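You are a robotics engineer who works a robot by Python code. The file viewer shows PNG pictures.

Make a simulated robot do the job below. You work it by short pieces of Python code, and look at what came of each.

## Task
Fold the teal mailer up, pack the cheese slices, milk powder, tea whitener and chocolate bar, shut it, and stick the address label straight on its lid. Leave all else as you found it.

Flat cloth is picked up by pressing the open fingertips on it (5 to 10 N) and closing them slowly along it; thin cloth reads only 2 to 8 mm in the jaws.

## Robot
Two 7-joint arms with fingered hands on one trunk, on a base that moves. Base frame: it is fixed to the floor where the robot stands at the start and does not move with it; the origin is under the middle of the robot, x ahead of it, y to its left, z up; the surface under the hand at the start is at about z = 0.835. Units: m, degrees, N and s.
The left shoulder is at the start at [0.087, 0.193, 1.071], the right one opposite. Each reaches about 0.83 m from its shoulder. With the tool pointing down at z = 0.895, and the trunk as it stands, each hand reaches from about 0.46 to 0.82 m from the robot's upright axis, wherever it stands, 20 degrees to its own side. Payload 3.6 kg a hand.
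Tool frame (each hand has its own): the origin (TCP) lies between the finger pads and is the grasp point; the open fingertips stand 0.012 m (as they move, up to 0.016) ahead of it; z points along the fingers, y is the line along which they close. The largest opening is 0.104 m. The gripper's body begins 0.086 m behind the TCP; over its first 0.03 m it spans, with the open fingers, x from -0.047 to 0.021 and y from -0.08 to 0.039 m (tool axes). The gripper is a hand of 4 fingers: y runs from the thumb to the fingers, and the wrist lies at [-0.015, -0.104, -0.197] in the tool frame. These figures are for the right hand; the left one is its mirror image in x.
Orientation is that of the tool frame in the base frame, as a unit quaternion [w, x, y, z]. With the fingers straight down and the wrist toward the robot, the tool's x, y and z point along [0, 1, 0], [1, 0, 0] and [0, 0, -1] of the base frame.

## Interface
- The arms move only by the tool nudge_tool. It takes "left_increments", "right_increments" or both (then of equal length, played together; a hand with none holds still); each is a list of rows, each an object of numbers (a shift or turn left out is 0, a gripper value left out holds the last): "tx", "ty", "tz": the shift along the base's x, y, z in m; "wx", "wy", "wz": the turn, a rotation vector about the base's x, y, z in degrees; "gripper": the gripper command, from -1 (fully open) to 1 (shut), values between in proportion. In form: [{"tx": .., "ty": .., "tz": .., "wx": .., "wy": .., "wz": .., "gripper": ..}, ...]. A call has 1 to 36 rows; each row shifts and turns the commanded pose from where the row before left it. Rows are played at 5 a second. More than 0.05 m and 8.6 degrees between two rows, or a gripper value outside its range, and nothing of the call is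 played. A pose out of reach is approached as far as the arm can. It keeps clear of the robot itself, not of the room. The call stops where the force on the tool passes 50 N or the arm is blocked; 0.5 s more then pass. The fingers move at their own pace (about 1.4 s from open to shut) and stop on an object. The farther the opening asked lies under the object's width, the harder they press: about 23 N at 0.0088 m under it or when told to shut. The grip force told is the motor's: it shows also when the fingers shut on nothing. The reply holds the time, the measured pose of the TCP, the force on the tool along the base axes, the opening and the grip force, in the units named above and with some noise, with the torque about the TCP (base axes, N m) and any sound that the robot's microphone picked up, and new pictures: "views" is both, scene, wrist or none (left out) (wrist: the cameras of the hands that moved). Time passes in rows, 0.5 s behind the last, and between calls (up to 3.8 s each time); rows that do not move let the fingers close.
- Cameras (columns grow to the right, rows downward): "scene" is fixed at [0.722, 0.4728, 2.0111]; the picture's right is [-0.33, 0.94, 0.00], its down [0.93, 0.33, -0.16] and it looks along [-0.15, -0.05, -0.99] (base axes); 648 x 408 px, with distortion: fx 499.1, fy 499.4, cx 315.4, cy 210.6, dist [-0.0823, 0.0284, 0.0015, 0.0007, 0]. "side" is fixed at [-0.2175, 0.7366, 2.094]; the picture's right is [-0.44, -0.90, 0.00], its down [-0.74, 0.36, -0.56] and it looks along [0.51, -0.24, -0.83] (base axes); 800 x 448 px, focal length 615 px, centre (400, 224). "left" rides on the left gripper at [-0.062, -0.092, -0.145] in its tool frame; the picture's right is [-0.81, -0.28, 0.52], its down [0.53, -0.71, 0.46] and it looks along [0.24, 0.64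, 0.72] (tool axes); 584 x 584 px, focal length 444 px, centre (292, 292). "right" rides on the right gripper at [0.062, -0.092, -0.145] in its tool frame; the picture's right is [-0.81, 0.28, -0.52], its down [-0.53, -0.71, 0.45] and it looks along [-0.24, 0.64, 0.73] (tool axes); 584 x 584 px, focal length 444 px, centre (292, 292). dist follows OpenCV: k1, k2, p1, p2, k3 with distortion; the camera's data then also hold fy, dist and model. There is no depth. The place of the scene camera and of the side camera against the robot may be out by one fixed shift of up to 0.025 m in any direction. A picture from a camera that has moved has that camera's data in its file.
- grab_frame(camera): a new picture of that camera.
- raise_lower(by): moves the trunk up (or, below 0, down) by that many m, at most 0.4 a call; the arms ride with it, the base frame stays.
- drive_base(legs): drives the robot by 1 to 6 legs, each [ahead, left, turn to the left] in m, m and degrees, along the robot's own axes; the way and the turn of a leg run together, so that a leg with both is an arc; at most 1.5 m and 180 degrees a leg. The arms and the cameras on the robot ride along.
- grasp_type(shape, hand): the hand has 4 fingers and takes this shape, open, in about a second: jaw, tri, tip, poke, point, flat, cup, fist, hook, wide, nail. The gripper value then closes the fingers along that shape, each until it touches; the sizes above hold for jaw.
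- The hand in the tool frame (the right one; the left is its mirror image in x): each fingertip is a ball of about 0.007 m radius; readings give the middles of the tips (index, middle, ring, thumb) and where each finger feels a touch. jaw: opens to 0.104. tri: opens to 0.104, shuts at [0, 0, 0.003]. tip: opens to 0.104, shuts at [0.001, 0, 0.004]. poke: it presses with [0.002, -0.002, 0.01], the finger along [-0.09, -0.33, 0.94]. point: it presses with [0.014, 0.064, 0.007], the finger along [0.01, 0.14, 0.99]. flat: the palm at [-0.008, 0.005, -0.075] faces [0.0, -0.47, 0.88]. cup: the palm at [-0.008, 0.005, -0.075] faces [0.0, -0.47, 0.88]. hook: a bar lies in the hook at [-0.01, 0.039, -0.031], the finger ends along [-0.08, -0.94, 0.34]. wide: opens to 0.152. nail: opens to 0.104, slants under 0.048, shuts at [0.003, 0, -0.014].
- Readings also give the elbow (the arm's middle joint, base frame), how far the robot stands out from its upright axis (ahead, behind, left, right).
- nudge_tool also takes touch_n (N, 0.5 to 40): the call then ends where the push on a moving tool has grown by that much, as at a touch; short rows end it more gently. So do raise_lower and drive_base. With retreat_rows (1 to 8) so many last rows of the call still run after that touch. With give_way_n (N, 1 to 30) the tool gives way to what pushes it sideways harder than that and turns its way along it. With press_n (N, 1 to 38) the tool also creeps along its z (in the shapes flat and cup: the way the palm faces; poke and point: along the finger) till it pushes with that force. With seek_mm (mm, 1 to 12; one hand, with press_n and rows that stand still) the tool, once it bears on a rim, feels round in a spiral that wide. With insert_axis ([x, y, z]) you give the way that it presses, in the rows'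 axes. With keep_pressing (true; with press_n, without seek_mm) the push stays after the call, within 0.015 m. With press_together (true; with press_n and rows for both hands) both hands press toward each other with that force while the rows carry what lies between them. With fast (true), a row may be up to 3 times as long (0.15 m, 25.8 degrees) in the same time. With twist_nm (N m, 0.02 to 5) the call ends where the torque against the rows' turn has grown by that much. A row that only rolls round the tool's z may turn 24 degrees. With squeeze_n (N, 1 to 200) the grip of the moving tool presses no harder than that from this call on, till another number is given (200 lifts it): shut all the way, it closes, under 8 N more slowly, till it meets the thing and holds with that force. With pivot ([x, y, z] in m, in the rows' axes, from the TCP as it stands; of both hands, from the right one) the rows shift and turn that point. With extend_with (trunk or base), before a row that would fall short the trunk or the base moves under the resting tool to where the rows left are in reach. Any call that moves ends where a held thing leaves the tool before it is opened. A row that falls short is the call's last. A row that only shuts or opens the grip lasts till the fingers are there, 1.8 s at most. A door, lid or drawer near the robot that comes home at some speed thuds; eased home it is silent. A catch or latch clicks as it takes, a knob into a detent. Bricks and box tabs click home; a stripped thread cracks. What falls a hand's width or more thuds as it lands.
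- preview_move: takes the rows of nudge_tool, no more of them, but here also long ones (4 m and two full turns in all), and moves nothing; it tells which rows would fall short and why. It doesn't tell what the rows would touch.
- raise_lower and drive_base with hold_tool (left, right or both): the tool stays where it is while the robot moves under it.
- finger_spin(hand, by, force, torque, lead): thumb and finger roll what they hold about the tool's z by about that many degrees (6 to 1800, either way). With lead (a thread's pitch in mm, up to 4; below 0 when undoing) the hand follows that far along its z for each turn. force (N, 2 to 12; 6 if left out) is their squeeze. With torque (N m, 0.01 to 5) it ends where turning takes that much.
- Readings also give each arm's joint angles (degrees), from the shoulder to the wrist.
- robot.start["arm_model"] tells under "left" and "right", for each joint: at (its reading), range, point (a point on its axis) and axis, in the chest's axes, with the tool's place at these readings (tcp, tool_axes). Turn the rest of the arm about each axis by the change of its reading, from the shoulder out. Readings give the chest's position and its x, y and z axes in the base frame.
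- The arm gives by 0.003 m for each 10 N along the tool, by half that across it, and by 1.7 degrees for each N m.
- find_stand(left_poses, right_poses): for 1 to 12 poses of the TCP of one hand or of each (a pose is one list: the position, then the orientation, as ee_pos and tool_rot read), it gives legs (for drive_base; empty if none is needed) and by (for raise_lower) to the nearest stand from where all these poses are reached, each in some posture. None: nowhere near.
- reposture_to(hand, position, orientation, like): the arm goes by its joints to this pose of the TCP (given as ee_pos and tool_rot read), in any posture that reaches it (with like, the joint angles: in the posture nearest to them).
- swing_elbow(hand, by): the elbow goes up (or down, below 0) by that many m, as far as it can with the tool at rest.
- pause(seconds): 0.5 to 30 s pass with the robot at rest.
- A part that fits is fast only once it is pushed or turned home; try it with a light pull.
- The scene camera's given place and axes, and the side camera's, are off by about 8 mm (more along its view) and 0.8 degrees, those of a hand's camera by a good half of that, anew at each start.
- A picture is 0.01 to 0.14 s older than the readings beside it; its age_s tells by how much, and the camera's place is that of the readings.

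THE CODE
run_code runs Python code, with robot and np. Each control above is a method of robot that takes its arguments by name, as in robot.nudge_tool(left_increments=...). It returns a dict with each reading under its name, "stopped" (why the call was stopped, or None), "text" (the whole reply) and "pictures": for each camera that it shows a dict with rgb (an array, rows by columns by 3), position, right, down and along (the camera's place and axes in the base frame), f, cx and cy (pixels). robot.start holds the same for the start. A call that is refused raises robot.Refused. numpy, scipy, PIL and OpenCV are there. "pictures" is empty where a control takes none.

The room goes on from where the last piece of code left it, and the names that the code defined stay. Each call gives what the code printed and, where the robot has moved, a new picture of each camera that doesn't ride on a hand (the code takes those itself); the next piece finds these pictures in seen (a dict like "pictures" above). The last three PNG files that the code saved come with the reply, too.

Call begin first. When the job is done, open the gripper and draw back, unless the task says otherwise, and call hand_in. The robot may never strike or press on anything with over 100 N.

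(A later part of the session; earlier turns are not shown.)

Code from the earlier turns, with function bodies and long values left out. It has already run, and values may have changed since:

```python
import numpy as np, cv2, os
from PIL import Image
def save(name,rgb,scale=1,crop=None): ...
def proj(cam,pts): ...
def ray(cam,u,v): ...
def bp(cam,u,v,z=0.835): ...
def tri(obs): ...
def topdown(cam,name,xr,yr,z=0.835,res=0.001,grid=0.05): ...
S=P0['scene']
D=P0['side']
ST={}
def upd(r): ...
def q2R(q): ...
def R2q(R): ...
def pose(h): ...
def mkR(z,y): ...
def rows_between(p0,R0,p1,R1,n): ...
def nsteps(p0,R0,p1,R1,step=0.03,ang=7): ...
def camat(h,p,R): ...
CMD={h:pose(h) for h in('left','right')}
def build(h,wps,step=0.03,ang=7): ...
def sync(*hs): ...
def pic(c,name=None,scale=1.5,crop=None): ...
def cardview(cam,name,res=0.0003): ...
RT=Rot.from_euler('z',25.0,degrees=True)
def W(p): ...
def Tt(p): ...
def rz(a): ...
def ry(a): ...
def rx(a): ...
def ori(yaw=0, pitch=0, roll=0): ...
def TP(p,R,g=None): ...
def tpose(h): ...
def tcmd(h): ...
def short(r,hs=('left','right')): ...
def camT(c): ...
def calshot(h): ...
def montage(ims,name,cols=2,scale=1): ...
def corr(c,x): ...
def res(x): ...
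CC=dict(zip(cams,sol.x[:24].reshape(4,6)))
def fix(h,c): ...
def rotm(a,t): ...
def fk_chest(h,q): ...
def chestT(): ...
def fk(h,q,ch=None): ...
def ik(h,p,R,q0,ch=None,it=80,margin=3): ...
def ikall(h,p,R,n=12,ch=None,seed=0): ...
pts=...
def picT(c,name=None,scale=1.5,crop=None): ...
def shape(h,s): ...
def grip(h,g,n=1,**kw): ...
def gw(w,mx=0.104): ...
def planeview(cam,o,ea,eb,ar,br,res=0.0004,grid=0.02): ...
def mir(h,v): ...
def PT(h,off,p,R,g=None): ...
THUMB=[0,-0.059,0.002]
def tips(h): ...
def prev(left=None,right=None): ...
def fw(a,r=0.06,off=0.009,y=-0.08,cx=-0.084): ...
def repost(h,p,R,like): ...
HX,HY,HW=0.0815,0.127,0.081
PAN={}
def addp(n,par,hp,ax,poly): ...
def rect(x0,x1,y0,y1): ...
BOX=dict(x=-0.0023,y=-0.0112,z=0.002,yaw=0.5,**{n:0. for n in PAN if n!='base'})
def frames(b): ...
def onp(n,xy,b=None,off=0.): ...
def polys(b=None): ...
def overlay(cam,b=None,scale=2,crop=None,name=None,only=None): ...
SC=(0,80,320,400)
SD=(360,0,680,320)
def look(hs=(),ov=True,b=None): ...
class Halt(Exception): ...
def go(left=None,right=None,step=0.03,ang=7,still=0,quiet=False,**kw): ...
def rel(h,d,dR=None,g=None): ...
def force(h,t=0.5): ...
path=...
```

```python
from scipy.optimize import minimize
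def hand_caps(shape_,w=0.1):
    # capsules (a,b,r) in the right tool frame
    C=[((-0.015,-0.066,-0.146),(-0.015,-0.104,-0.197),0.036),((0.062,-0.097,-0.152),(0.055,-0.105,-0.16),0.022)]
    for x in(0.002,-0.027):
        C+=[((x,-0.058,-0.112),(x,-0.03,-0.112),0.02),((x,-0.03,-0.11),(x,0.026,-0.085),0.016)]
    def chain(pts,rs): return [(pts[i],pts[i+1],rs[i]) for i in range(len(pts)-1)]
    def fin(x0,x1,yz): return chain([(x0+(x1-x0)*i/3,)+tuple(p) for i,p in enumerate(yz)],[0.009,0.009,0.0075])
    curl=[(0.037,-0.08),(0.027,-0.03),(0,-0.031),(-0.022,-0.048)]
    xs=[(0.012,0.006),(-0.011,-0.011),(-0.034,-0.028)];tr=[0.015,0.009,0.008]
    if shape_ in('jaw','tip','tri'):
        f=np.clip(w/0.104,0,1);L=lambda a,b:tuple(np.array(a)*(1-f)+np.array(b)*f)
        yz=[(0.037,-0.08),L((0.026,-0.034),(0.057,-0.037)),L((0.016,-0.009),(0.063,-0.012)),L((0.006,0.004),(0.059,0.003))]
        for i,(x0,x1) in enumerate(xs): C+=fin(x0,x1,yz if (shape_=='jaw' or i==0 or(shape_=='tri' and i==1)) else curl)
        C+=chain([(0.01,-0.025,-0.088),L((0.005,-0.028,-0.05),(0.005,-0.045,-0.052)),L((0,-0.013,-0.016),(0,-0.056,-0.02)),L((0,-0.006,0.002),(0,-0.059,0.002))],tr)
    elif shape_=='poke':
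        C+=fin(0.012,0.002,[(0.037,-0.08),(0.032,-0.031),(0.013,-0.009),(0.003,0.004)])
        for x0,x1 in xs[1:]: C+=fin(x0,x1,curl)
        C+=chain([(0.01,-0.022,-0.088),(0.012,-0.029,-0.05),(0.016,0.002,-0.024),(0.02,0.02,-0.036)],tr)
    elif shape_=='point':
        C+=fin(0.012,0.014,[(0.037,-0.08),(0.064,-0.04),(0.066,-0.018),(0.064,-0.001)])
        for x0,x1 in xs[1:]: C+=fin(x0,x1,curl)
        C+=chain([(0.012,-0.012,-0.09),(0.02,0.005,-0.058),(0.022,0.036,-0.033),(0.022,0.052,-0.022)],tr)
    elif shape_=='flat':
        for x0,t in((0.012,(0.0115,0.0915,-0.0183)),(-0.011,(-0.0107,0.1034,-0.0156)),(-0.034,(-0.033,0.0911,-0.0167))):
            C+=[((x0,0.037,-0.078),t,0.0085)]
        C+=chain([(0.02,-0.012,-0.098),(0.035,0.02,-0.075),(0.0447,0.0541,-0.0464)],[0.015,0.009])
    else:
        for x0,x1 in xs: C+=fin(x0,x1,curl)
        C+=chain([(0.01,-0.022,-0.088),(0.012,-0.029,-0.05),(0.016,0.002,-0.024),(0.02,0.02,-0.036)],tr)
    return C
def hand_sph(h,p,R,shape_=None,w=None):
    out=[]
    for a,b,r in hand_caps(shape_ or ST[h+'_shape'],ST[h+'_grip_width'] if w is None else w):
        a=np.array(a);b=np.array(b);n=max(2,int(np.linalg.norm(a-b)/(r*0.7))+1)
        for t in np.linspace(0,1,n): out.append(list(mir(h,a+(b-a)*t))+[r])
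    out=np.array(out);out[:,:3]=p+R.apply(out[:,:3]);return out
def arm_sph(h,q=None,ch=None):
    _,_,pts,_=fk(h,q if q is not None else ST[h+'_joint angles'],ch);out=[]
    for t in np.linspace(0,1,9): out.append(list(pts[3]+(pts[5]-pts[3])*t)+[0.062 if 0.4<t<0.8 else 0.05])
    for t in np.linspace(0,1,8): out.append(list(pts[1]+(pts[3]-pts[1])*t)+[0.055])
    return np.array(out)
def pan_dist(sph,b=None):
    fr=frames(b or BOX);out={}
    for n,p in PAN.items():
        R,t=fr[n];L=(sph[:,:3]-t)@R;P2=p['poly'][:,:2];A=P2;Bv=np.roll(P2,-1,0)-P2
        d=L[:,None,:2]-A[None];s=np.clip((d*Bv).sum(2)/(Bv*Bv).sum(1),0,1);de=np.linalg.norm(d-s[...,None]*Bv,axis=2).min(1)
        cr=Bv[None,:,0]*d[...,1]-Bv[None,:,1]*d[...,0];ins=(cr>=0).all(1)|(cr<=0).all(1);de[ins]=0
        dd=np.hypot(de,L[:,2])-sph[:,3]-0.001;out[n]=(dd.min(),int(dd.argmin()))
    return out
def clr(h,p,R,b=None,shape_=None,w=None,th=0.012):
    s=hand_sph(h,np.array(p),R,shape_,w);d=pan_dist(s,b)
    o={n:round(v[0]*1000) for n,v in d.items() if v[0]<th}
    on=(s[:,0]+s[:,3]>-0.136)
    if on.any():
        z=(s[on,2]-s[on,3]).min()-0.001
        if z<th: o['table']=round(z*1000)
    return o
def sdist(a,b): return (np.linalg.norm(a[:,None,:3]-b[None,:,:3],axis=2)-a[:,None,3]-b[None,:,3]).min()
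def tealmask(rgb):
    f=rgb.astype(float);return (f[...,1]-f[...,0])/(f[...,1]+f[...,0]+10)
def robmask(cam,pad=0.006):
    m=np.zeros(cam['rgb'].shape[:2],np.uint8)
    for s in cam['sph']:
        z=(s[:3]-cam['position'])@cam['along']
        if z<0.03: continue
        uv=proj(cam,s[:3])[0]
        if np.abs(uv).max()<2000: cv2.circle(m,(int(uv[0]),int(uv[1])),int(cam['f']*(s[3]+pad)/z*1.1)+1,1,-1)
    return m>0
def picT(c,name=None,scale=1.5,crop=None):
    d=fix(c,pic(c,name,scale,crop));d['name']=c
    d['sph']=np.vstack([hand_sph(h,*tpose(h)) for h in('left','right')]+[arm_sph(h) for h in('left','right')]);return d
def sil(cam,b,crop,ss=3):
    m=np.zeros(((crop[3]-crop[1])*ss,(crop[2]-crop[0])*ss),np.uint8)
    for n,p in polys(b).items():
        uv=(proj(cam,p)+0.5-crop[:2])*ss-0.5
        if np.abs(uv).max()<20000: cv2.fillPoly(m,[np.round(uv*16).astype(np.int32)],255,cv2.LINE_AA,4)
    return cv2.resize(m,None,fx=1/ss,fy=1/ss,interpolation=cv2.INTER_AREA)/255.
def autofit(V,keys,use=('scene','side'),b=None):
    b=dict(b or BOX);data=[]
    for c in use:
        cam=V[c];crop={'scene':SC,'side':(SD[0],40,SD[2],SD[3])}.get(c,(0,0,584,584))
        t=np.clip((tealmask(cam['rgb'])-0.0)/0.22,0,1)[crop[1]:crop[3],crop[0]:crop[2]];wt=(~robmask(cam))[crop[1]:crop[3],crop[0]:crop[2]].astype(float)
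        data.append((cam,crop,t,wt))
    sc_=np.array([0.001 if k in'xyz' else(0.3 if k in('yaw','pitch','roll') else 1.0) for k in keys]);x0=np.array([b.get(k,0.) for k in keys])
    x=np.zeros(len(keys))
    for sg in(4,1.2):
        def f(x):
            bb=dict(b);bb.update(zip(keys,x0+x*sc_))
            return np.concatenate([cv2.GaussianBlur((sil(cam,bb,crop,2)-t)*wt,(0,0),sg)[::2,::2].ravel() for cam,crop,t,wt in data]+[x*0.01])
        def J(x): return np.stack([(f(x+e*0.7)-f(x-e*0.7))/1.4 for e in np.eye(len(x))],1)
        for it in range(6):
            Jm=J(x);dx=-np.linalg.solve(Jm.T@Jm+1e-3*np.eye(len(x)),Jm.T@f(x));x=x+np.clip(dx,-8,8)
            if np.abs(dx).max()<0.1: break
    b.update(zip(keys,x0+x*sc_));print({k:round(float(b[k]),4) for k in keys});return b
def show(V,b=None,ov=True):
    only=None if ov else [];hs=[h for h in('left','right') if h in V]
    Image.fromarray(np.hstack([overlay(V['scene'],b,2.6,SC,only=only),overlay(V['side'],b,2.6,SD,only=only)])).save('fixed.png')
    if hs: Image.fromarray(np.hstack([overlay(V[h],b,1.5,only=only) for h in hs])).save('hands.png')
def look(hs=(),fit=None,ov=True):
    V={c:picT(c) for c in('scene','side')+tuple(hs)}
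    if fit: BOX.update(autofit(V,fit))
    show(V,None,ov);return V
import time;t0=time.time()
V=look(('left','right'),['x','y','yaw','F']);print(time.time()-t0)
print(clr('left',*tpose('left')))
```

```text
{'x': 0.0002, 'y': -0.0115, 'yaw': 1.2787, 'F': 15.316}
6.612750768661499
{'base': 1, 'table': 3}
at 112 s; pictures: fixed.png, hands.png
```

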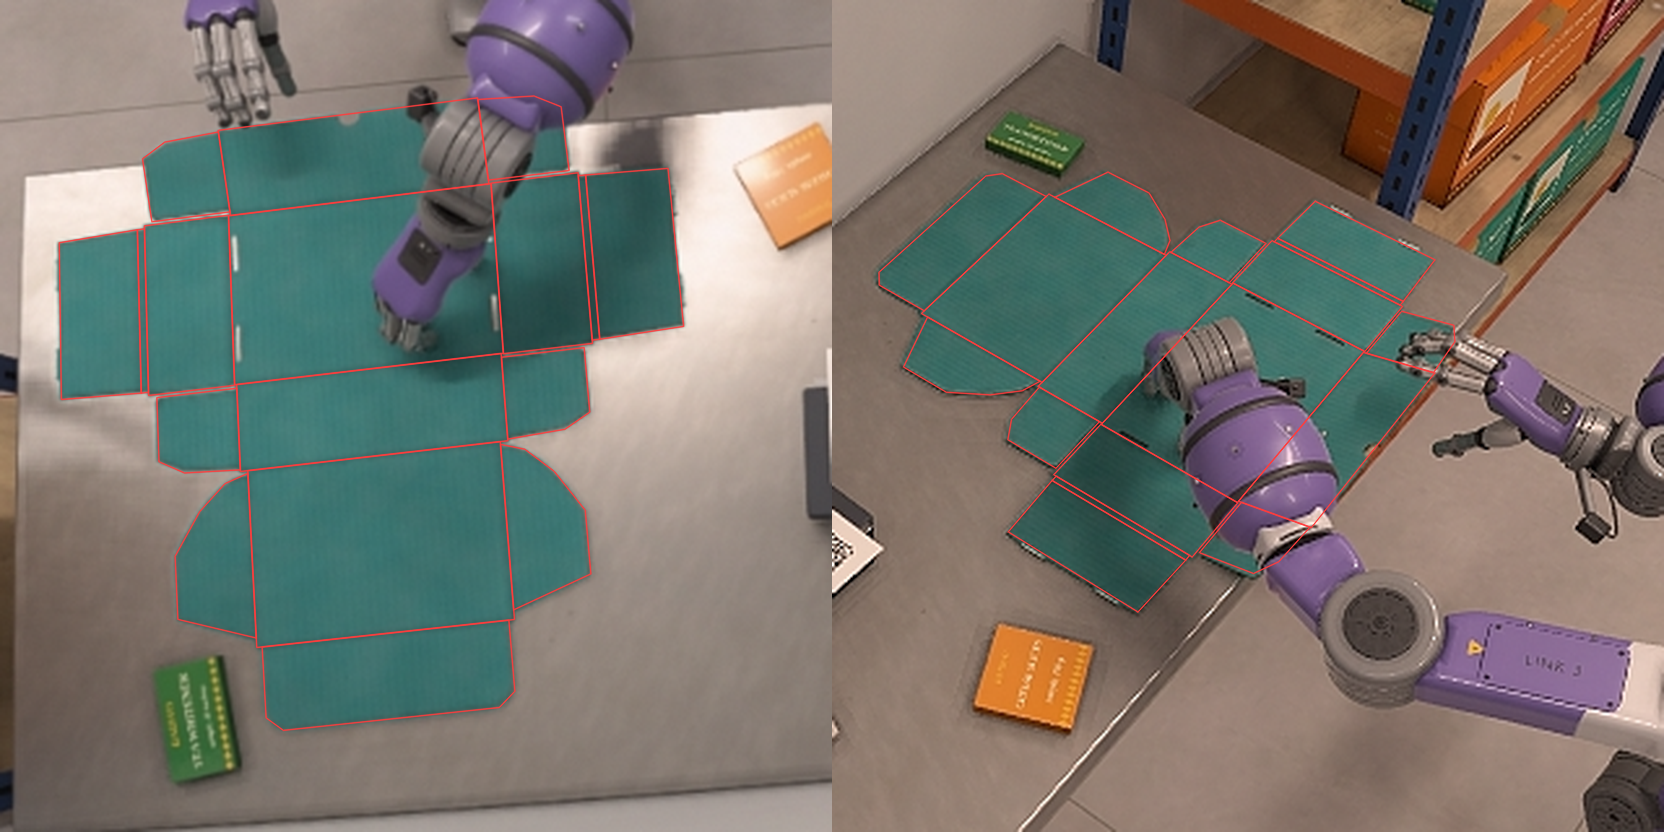

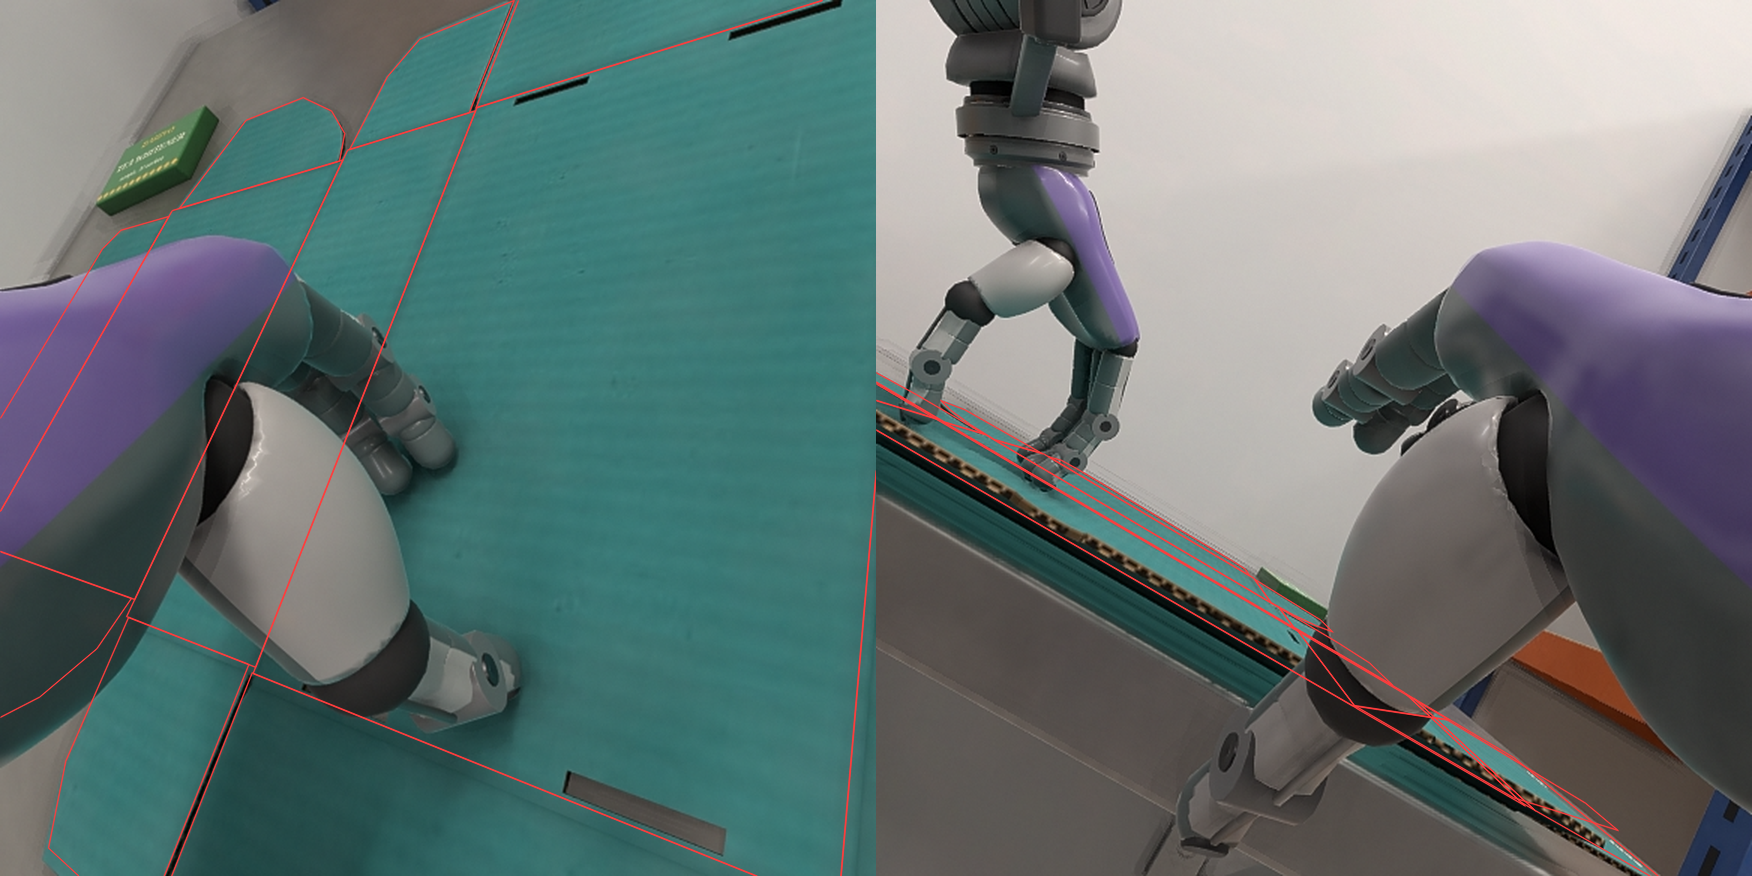

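```python
FLAT=[-0.0107,0.1034,-0.0156]
def bxy(x,y,z=0.): 
    return np.array([BOX['x'],BOX['y'],0])+rz(BOX['yaw']).apply([x,y,z])
def hold(h,p,R,g=None,extra=0.007,zs=0.03):
    go(**{h:TP([p[0],p[1],zs],R,g)},quiet=True,still=3 if g is not None else 0)
    r=go(**{h:TP([p[0],p[1],0.004],R)},step=0.003,touch_n=3,quiet=True)
    go(**{h:rel(h,[0,0,-extra])},step=0.004,still=2)
go(left=rel('left',[0,0,0.025]),quiet=True)
go(right=TP([-0.27,-0.06,0.03],ori(12,15)));shape('right','flat')
hold('left',bxy(-0.035,0.02),ori(-65),gw(0.08),0.008)
def arc(panel,key,angs,xy,off,b=None):
    out=[]
    for a in angs:
        bb=dict(b or BOX);bb[key]=a;out.append((onp(panel,xy,bb,off),bb))
    return out
Rf=ori(8,15)
pts=arc('F','F',[22,30,40,50],(-HX-0.064,-0.01),-0.009)
for p,bb in pts: print(p.round(3),clr('right',p-Rf.apply(FLAT),Rf,bb),sdist(hand_sph('right',p-Rf.apply(FLAT),Rf),hand_sph('left',*tpose('left'))).round(3))
path=[PT('right',FLAT,[-0.19,-0.025,-0.003],Rf),PT('right',FLAT,[-0.149,-0.025,-0.003],Rf)]
prev(right=path+[PT('right',FLAT,p,Rf) for p,bb in pts])
```

```text
t=112.7 stopped=stopped in row 1 (left hand): the held thing left the tool; the commanded pose is now the measured one
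  left T=[0.0171 0.0695 0.0323] F=[-0.4 -0.1 -0.1] w=0.0589 gf=0.0
  # stopped in row 1 (left hand): the held thing left the tool; the commanded pose is now the measured one
Traceback (most recent call last):
  File "code21", line 9, in <module>
    go(left=rel('left',[0,0,0.025]),quiet=True)
    ~~^^^^^^^^^^^^^^^^^^^^^^^^^^^^^^^^^^^^^^^^^
  File "code17", line 23, in go
    if bad or(r['stopped'] and 'touch_n' not in kw): raise Halt()
                                                     ^^^^^^^^^^^^
Halt
at 113 s; pictures: scene, side
```

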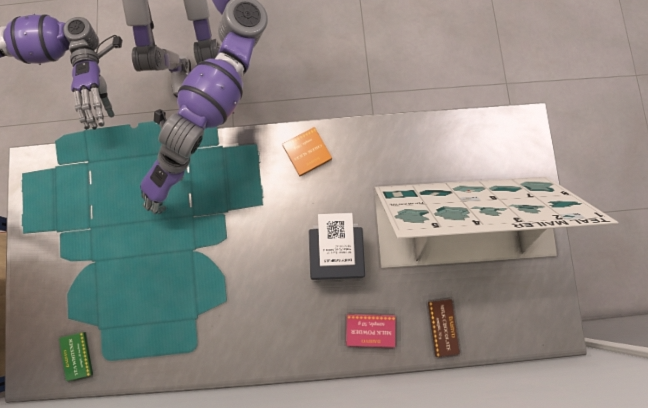

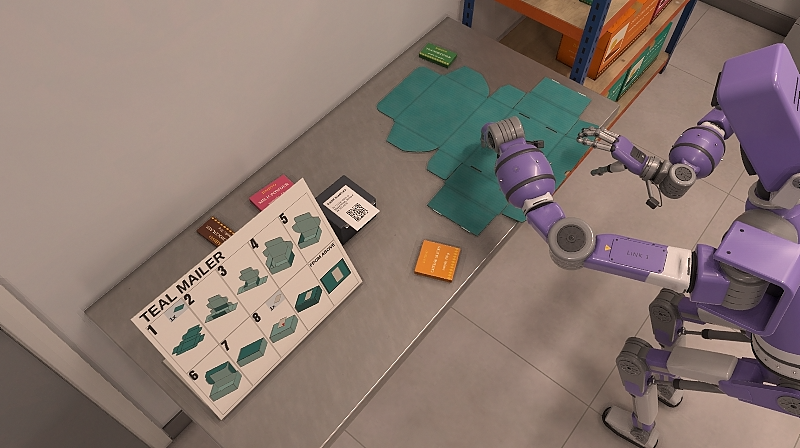

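```python
def unhold(h,dz=0.03):
    p,R=tpose(h);tgt=TP(p+[0,0,dz],R)
    try: go(**{h:tgt},step=0.012,quiet=True)
    except Halt:
        if 'held thing left' in (ST['stopped'] or ''): go(**{h:tgt},step=0.012,quiet=True)
        else: raise
go(left=rel('left',[0,0,0.01]),quiet=True)
go(right=TP([-0.27,-0.06,0.03],ori(12,15)));shape('right','flat')
hold('left',bxy(-0.025,0.02),ori(-70),-1,0.008)
print(tips('left').round(3))
def arc(panel,key,angs,xy,off,b=None):
    out=[]
    for a in angs:
        bb=dict(b or BOX);bb[key]=a;out.append((onp(panel,xy,bb,off),bb))
    return out
Rf=ori(8,15)
pts=arc('F','F',[22,30,40,50],(-HX-0.064,-0.01),-0.009)
for p,bb in pts: print(p.round(3),clr('right',p-Rf.apply(FLAT),Rf,bb),sdist(hand_sph('right',p-Rf.apply(FLAT),Rf),hand_sph('left',*tpose('left'))).round(3))
path=[PT('right',FLAT,[-0.19,-0.025,-0.003],Rf),PT('right',FLAT,[-0.149,-0.025,-0.003],Rf)]
prev(right=path+[PT('right',FLAT,p,Rf) for p,bb in pts])
```

```text
t=114.1 stopped=None
  right T=[-0.1948 -0.0723  0.0395] F=[-0.7  0.3  0.6] w=0.0978 gf=0.0
  # right hand out of reach, approached as far as the arm can: row 2 (row 2: joint 4 at its end (1 is at the shoulder); short by 0.004 m and 2.0 degrees)
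Traceback (most recent call last):
  File "code22", line 9, in <module>
    go(right=TP([-0.27,-0.06,0.03],ori(12,15)));shape('right','flat')
    ~~^^^^^^^^^^^^^^^^^^^^^^^^^^^^^^^^^^^^^^^^^
  File "code17", line 23, in go
    if bad or(r['stopped'] and 'touch_n' not in kw): raise Halt()
                                                     ^^^^^^^^^^^^
Halt
at 114 s; pictures: scene, side
```

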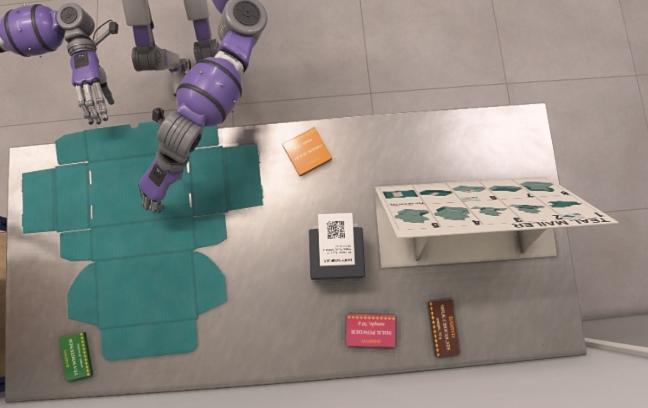

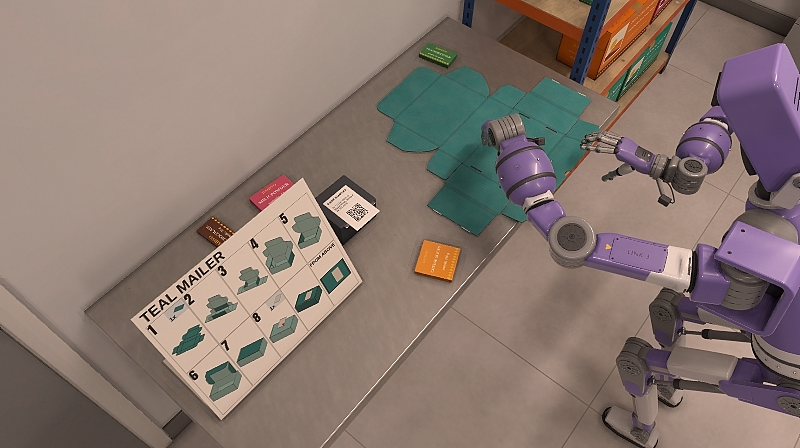

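```python
def arc(panel,key,angs,xy,off,b=None):
    out=[]
    for a in angs:
        bb=dict(b or BOX);bb[key]=a;out.append((onp(panel,xy,bb,off),bb))
    return out
for q4 in(2,20,60,144):
    pts=fk('left',[90,30,0,q4,0,0,0])[2];print(q4,np.linalg.norm(pts[5]-pts[1]).round(3))
print('shoulder',fk('right',ST['right_joint angles'])[2][1].round(3))
go(right=PT('right',THUMB,[-0.20,-0.08,-0.012],ori(10,58)))
hold('left',bxy(-0.025,0.02),ori(-65),-1,0.008)
print(tips('left').round(3))
Rf=ori(5,58)
pts=arc('F','F',[20,30,40,50],(-HX-0.066,-0.065),-0.009)
for p,bb in pts: print(p.round(3),clr('right',p-Rf.apply(THUMB),Rf,bb),sdist(hand_sph('right',p-Rf.apply(THUMB),Rf),hand_sph('left',*tpose('left'))).round(3))
path=[PT('right',THUMB,[-0.149,-0.078,-0.008],Rf)]+[PT('right',THUMB,p,Rf) for p,bb in pts]
prev(right=path)
```

```text
2 0.601
20 0.601
60 0.549
144 0.242
shoulder [-0.591 -0.199  0.235]
t=115.1 stopped=None
  right T=[-0.1712 -0.0751  0.0375] F=[-0.1  1.  -0.3] w=0.0978 gf=0.0
t=118.5 stopped=stopped in row 8 (left hand): the force on the tool changed by as much as was asked; the commanded pose now lies on the row's line, as far along as the tool got
  left T=[-0.0255  0.0086  0.0151] F=[-0.1 -0.   0.3] w=0.0987 gf=0.2
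  # left_touch: [-, [0.0067, 0.0621, 0.0105], -, -]
  # stopped in row 8 (left hand): the force on the tool changed by as much as was asked; the commanded pose now lies on the row's line, as far along as the tool got
  !! left off by [-0.0003 -0.0021  0.0062], 1.2 deg
t=119.4 stopped=None
  left T=[-0.0258  0.0065  0.0133] F=[-0.7  2.3 10.3] w=0.0986 gf=0.0
  # left_touch: [-, [0.0078, 0.0613, 0.0113], -, [0.0001, -0.0606, 0.0092]]
[[-0.006 -0.048  0.012]
 [ 0.009 -0.042  0.01 ]
 [ 0.025 -0.035  0.014]
 [-0.051  0.061  0.011]]
[-0.145 -0.08   0.016] {'F': -8, 'table': 10} 0.058
[-0.141 -0.08   0.027] {'F': -5} 0.059
[-0.136 -0.08   0.038] {'F': -3} 0.06
[-0.129 -0.079  0.047] {'F': -3} 0.061
every row is in reach
at 119 s; pictures: scene, side
```

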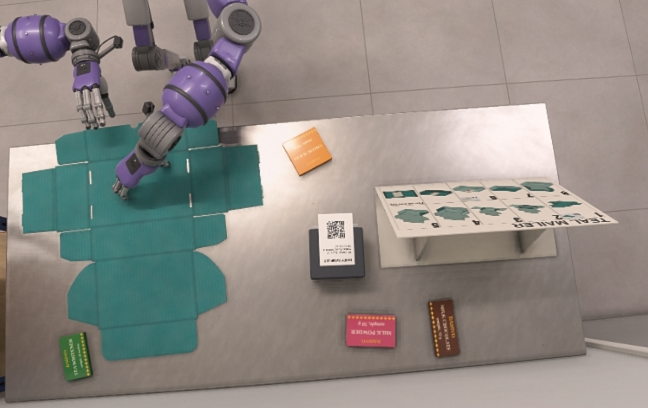

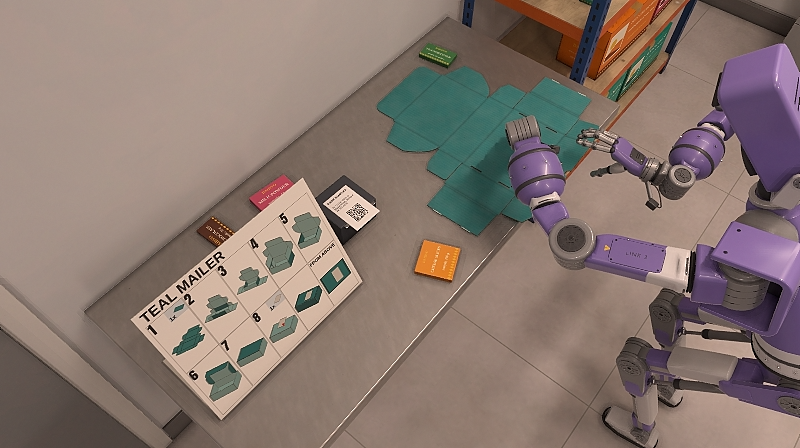

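```python
go(left=rel('left',[0,0,-0.002]),quiet=True)
pts=[(onp('F',(-HX-0.068,-0.045),dict(BOX,F=a),o),a) for a,o in((20,-0.016),(30,-0.013),(40,-0.011),(50,-0.010))]
go(right=PT('right',THUMB,[-0.150,-0.06,-0.008],Rf),step=0.015)
for p,a in pts:
    go(right=PT('right',THUMB,p,Rf),step=0.006,still=3,quiet=True);print(a,RT.inv().apply(ST['right_mean force']).round(1),ST.get('right_touch'))
BOX['F']=50
V=look(('right',),['x','y','yaw','F']);os.rename('hands.png','h1.png')
go(right=PT('right',THUMB,[-0.19,-0.06,0.02],Rf),step=0.015)
BOX['F']=38
V=look(('right',),['x','y','yaw','F'])
```

```text
!! left off by [ 0.0001 -0.0024  0.0081], 1.6 deg
t=122.0 stopped=None
  right T=[-0.1197 -0.0568  0.0424] F=[-0.3  0.3  0.5] w=0.0978 gf=0.2
  # left_touch: [-, [0.0073, 0.0614, 0.0111], -, [0.0002, -0.0605, 0.0079]]
20 [-0.8  0.  -1.4] [None, None, None, [0.0013, -0.049, -0.0119]]
30 [-0.3 -0.  -3.2] [None, None, None, [0.001, -0.0495, -0.0096]]
40 [-0.7  0.2 -3.8] [None, None, None, [0.0004, -0.0519, -0.0044]]
50 [-1.6  0.5 -3.7] [None, None, None, [0.0001, -0.0537, 0.0022]]
{'x': 0.0004, 'y': -0.012, 'yaw': 1.3279, 'F': 49.3584}
t=134.8 stopped=None
  right T=[-0.1586 -0.0573  0.0717] F=[-0.2  0.3 -0.3] w=0.0972 gf=0.0
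  # left_touch: [-, [0.0081, 0.0617, 0.0106], -, [-0.0031, -0.0613, 0.0079]]
{'x': 0.0004, 'y': -0.0118, 'yaw': 1.3832, 'F': 29.2318}
at 137 s; pictures: scene, side, h1.png, fixed.png, hands.png
```

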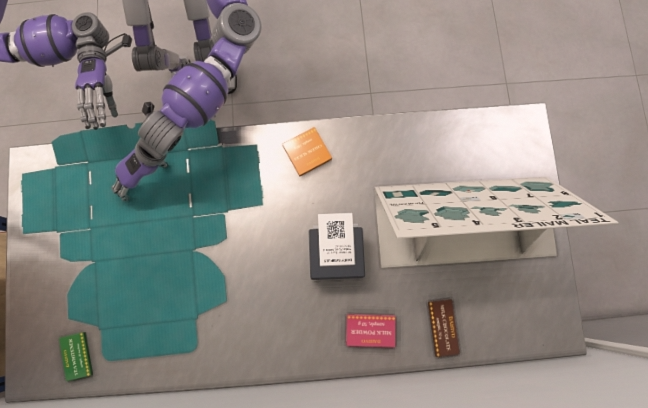

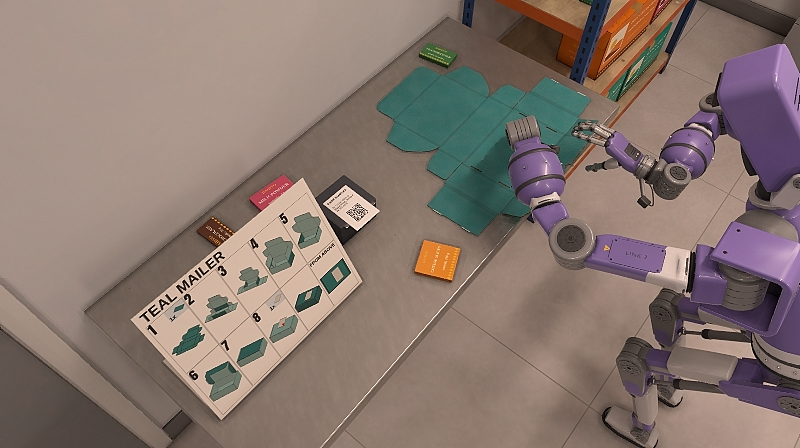

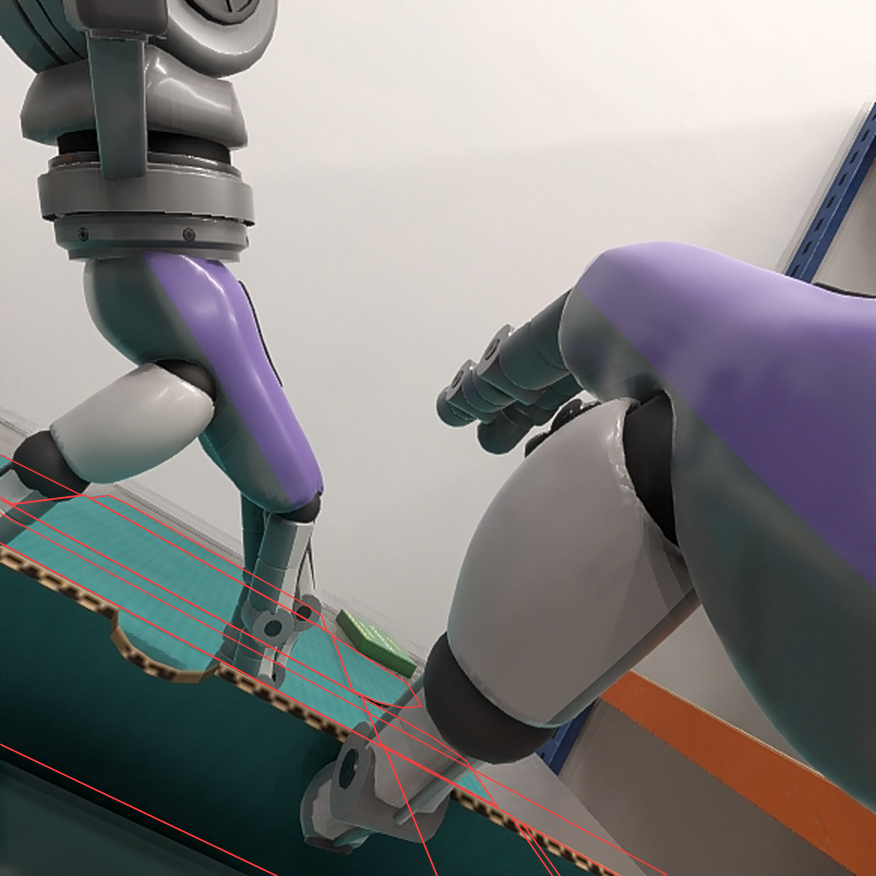

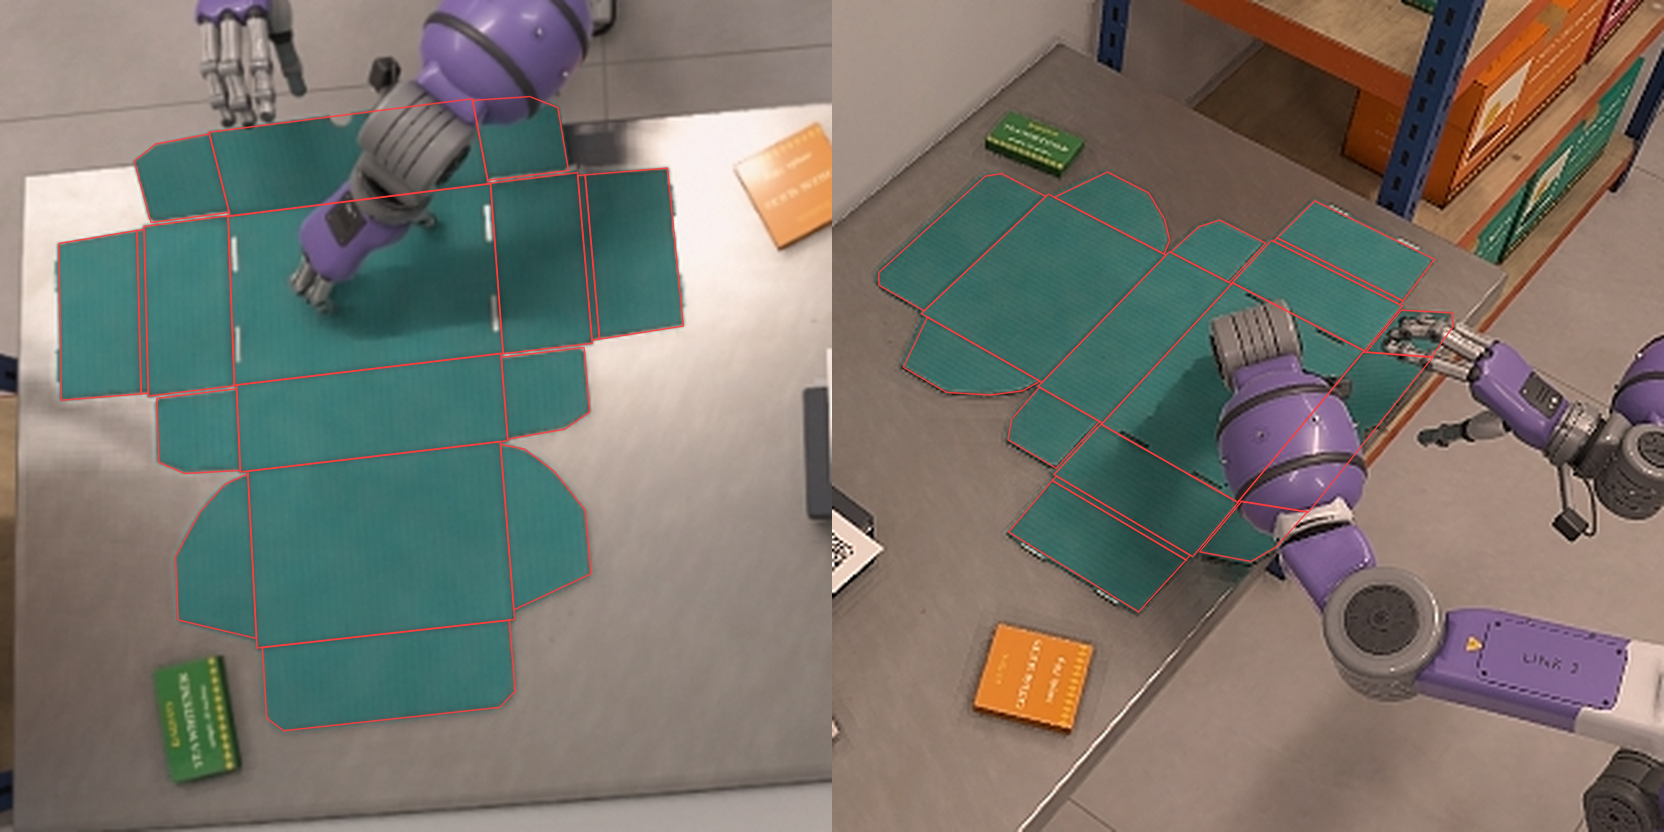

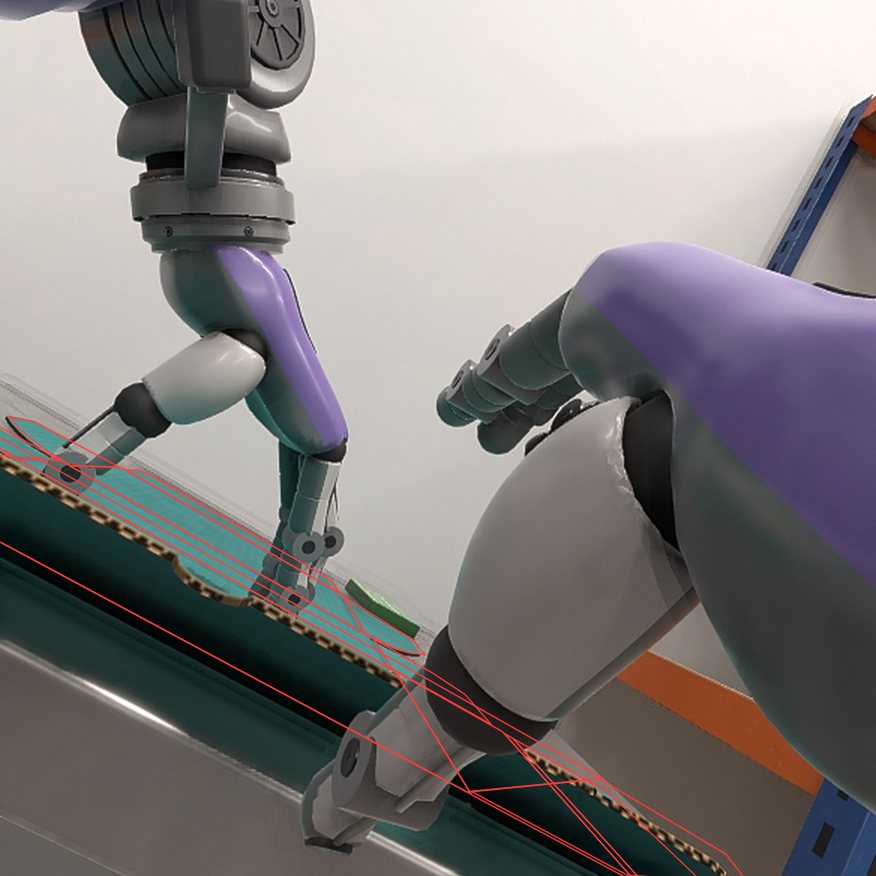

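```python
S0=corr(S,CC['scene']);D0=corr(D,CC['side'])
print('knee (start pose, base frame)',tri([(S0,277,86),(D0,545,392)]))
def wd(h,p,R,dx=0,dy=0,dz=0):
    sh=fk(h,ST[h+'_joint angles'])[2][1]+[dx,dy,dz];w=np.array(p)+R.apply(mir(h,[-0.015,-0.104,-0.197]));return round(float(np.linalg.norm(w-sh)),3),w.round(2)
def chs(dx=0,dy=0,dz=0):
    c,C=chestT();return c+[dx,dy,dz],C
for dx in(0.15,0.19):
    print('dx',dx)
    for yaw in(-40,-55):
        R=ori(yaw,15);p=np.array([0.255,0.15,0.012])-R.apply(mir('left',FLAT));q,e=ik('left',p,R,ST['left_joint angles'],chs(dx));print(' L',yaw,wd('left',p,R,dx),q.round(),round(e,4),fk('left',q,chs(dx))[2][3].round(2))
    for yaw,pt in((0,-15),(30,-20),(60,0),(60,-15)):
        R=ori(yaw,pt);p=np.array([-0.14,0.0,0.04]);q,e=ik('right',p,R,[125,52,-69,124,45,-85,67],chs(dx));print(' R',yaw,pt,wd('right',p,R,dx),q.round(),round(e,4),fk('right',q,chs(dx))[2][3].round(2))
    R=ori(70,0);p=np.array([0.0,0.0,0.012]);q,e=ik('right',p,R,[125,52,-69,124,45,-85,67],chs(dx));print(' Rh',wd('right',p,R,dx),q.round(),round(e,4),fk('right',q,chs(dx))[2][3].round(2))
print(ST['right_joint angles'],ST['left_joint angles'])
```

```text
knee (start pose, base frame) (array([0.12390348, 0.10372994, 0.41295248]), [array([1.8, 1.3]), array([ 2.6, -0.8])])
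dx 0.15
 L -40 (0.532, array([0.07, 0.31, 0.13])) [ 91.  39. -46.  67.  83. -51. -31.] 0.0 [-0.22  0.37  0.11]
 L -55 (0.589, array([0.12, 0.36, 0.13])) [100.  27. -36.  36.  90. -69. -67.] 0.0 [-0.17  0.32  0.14]
 R 0 -15 (0.311, array([-0.19, -0.02,  0.26])) [138.  24. -97. 129.  77. -87. 106.] 0.0002 [-0.15 -0.3   0.3 ]
 R 30 -20 (0.33, array([-0.16, -0.03,  0.26])) [131.  28. -91. 125.  80. -81.  68.] 0.0001 [-0.15 -0.32  0.27]
 R 60 0 (0.28, array([-0.18, -0.1 ,  0.24])) [112.  41. -77. 136.  67. -69.  35.] 0.0 [-0.19 -0.38  0.19]
 R 60 -15 (0.325, array([-0.15, -0.05,  0.26])) [124.  32. -85. 126.  80. -76.  35.] 0.0001 [-0.16 -0.34  0.23]
 Rh (0.43, array([-0.02, -0.1 ,  0.21])) [107.  33. -71. 100.  81. -64.  -7.] 0.0 [-0.17 -0.34  0.16]
dx 0.19
 L -40 (0.494, array([0.07, 0.31, 0.13])) [ 87.  48. -49.  81.  82. -48. -23.] 0.0 [-0.21  0.4   0.11]
 L -55 (0.552, array([0.12, 0.36, 0.13])) [ 90.  37. -37.  59.  92. -66. -55.] 0.0 [-0.17  0.36  0.11]
 R 0 -15 (0.28, array([-0.19, -0.02,  0.26])) [139.  22. -97. 136.  78. -88. 114.] 0.0 [-0.11 -0.29  0.31]
 R 30 -20 (0.297, array([-0.16, -0.03,  0.26])) [133.  27. -92. 132.  80. -82.  77.] 0.0 [-0.11 -0.31  0.28]
 R 60 0 (0.243, array([-0.18, -0.1 ,  0.24])) [114.  41. -79. 141.  64. -71.  44.] 0.0194 [-0.15 -0.38  0.19]
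 R 60 -15 (0.29, array([-0.15, -0.05,  0.26])) [125.  32. -86. 134.  79. -77.  43.] 0.0 [-0.12 -0.34  0.24]
 Rh (0.391, array([-0.02, -0.1 ,  0.21])) [106.  36. -72. 110.  78. -64.   1.] 0.0 [-0.14 -0.36  0.16]
[90.9, 40.9, -91.9, 136.1, -39.8, -89.6, 88.0] [108.3, 20.6, -64.6, 65.6, 84.3, -66.1, -27.4]
at 137 s; pictures: none, as the robot has not moved
```

```python
unhold('left',0.07)
go(left=TP([-0.06,0.17,0.12],ori(-40,5)),right=[PT('right',THUMB,[-0.19,-0.07,0.06],ori(10,40)),TP([-0.13,-0.05,0.13],ori(25,-10))])
shape('left','flat')
r=upd(robot.drive_base(legs=[[0.17,0,0]]));short(r);sync()
Rl=ori(-48,12)
go(left=PT('left',FLAT,[0.215,0.225,0.03],Rl),right=TP([-0.125,-0.01,0.09],ori(40,-15)))
grip('right',1,8)
print(ST['right_joint angles'],ST['left_joint angles'],tips('right').round(3),tips('left').round(3))
V=look(('left','right'),['x','y','yaw','F'])
```

```text
t=144.2 stopped=None
  left T=[-0.0617  0.1691  0.1178] F=[0.3 0.5 0. ] w=0.1025 gf=0.1
  right T=[-0.1288 -0.0507  0.1297] F=[-0.4 -0.1 -0.6] w=0.0972 gf=0.1
t=147.6 stopped=None
  left T=[0.1098 0.1686 0.1171] F=[-0.  -0.5 -0.5] w=0.0000 gf=0.0
  right T=[ 0.0425 -0.0507  0.1282] F=[-0.5  0.4  0.5] w=0.0972 gf=0.3
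t=149.8 stopped=None
  left T=[ 0.1427  0.2908 -0.0059] F=[-0.1 -0.7  0.4] w=0.0000 gf=0.0
  right T=[-0.1239 -0.0087  0.0917] F=[ 0.4 -0.2 -1.2] w=0.0972 gf=0.0
[119.9, 29.3, -70.1, 129.1, 79.4, -94.7, 56.8] [93.0, 52.9, -49.8, 68.6, 101.6, -59.5, -47.4] [[-0.127 -0.002  0.086]
 [-0.117 -0.016  0.088]
 [-0.105 -0.028  0.09 ]
 [-0.123 -0.009  0.091]] [[0.194 0.217 0.039]
 [0.218 0.224 0.036]
 [0.226 0.247 0.034]
 [0.143 0.23  0.053]]
{'x': 0.0005, 'y': -0.0118, 'yaw': 1.3547, 'F': 30.1241}
at 155 s; pictures: scene, side, fixed.png, hands.png
```

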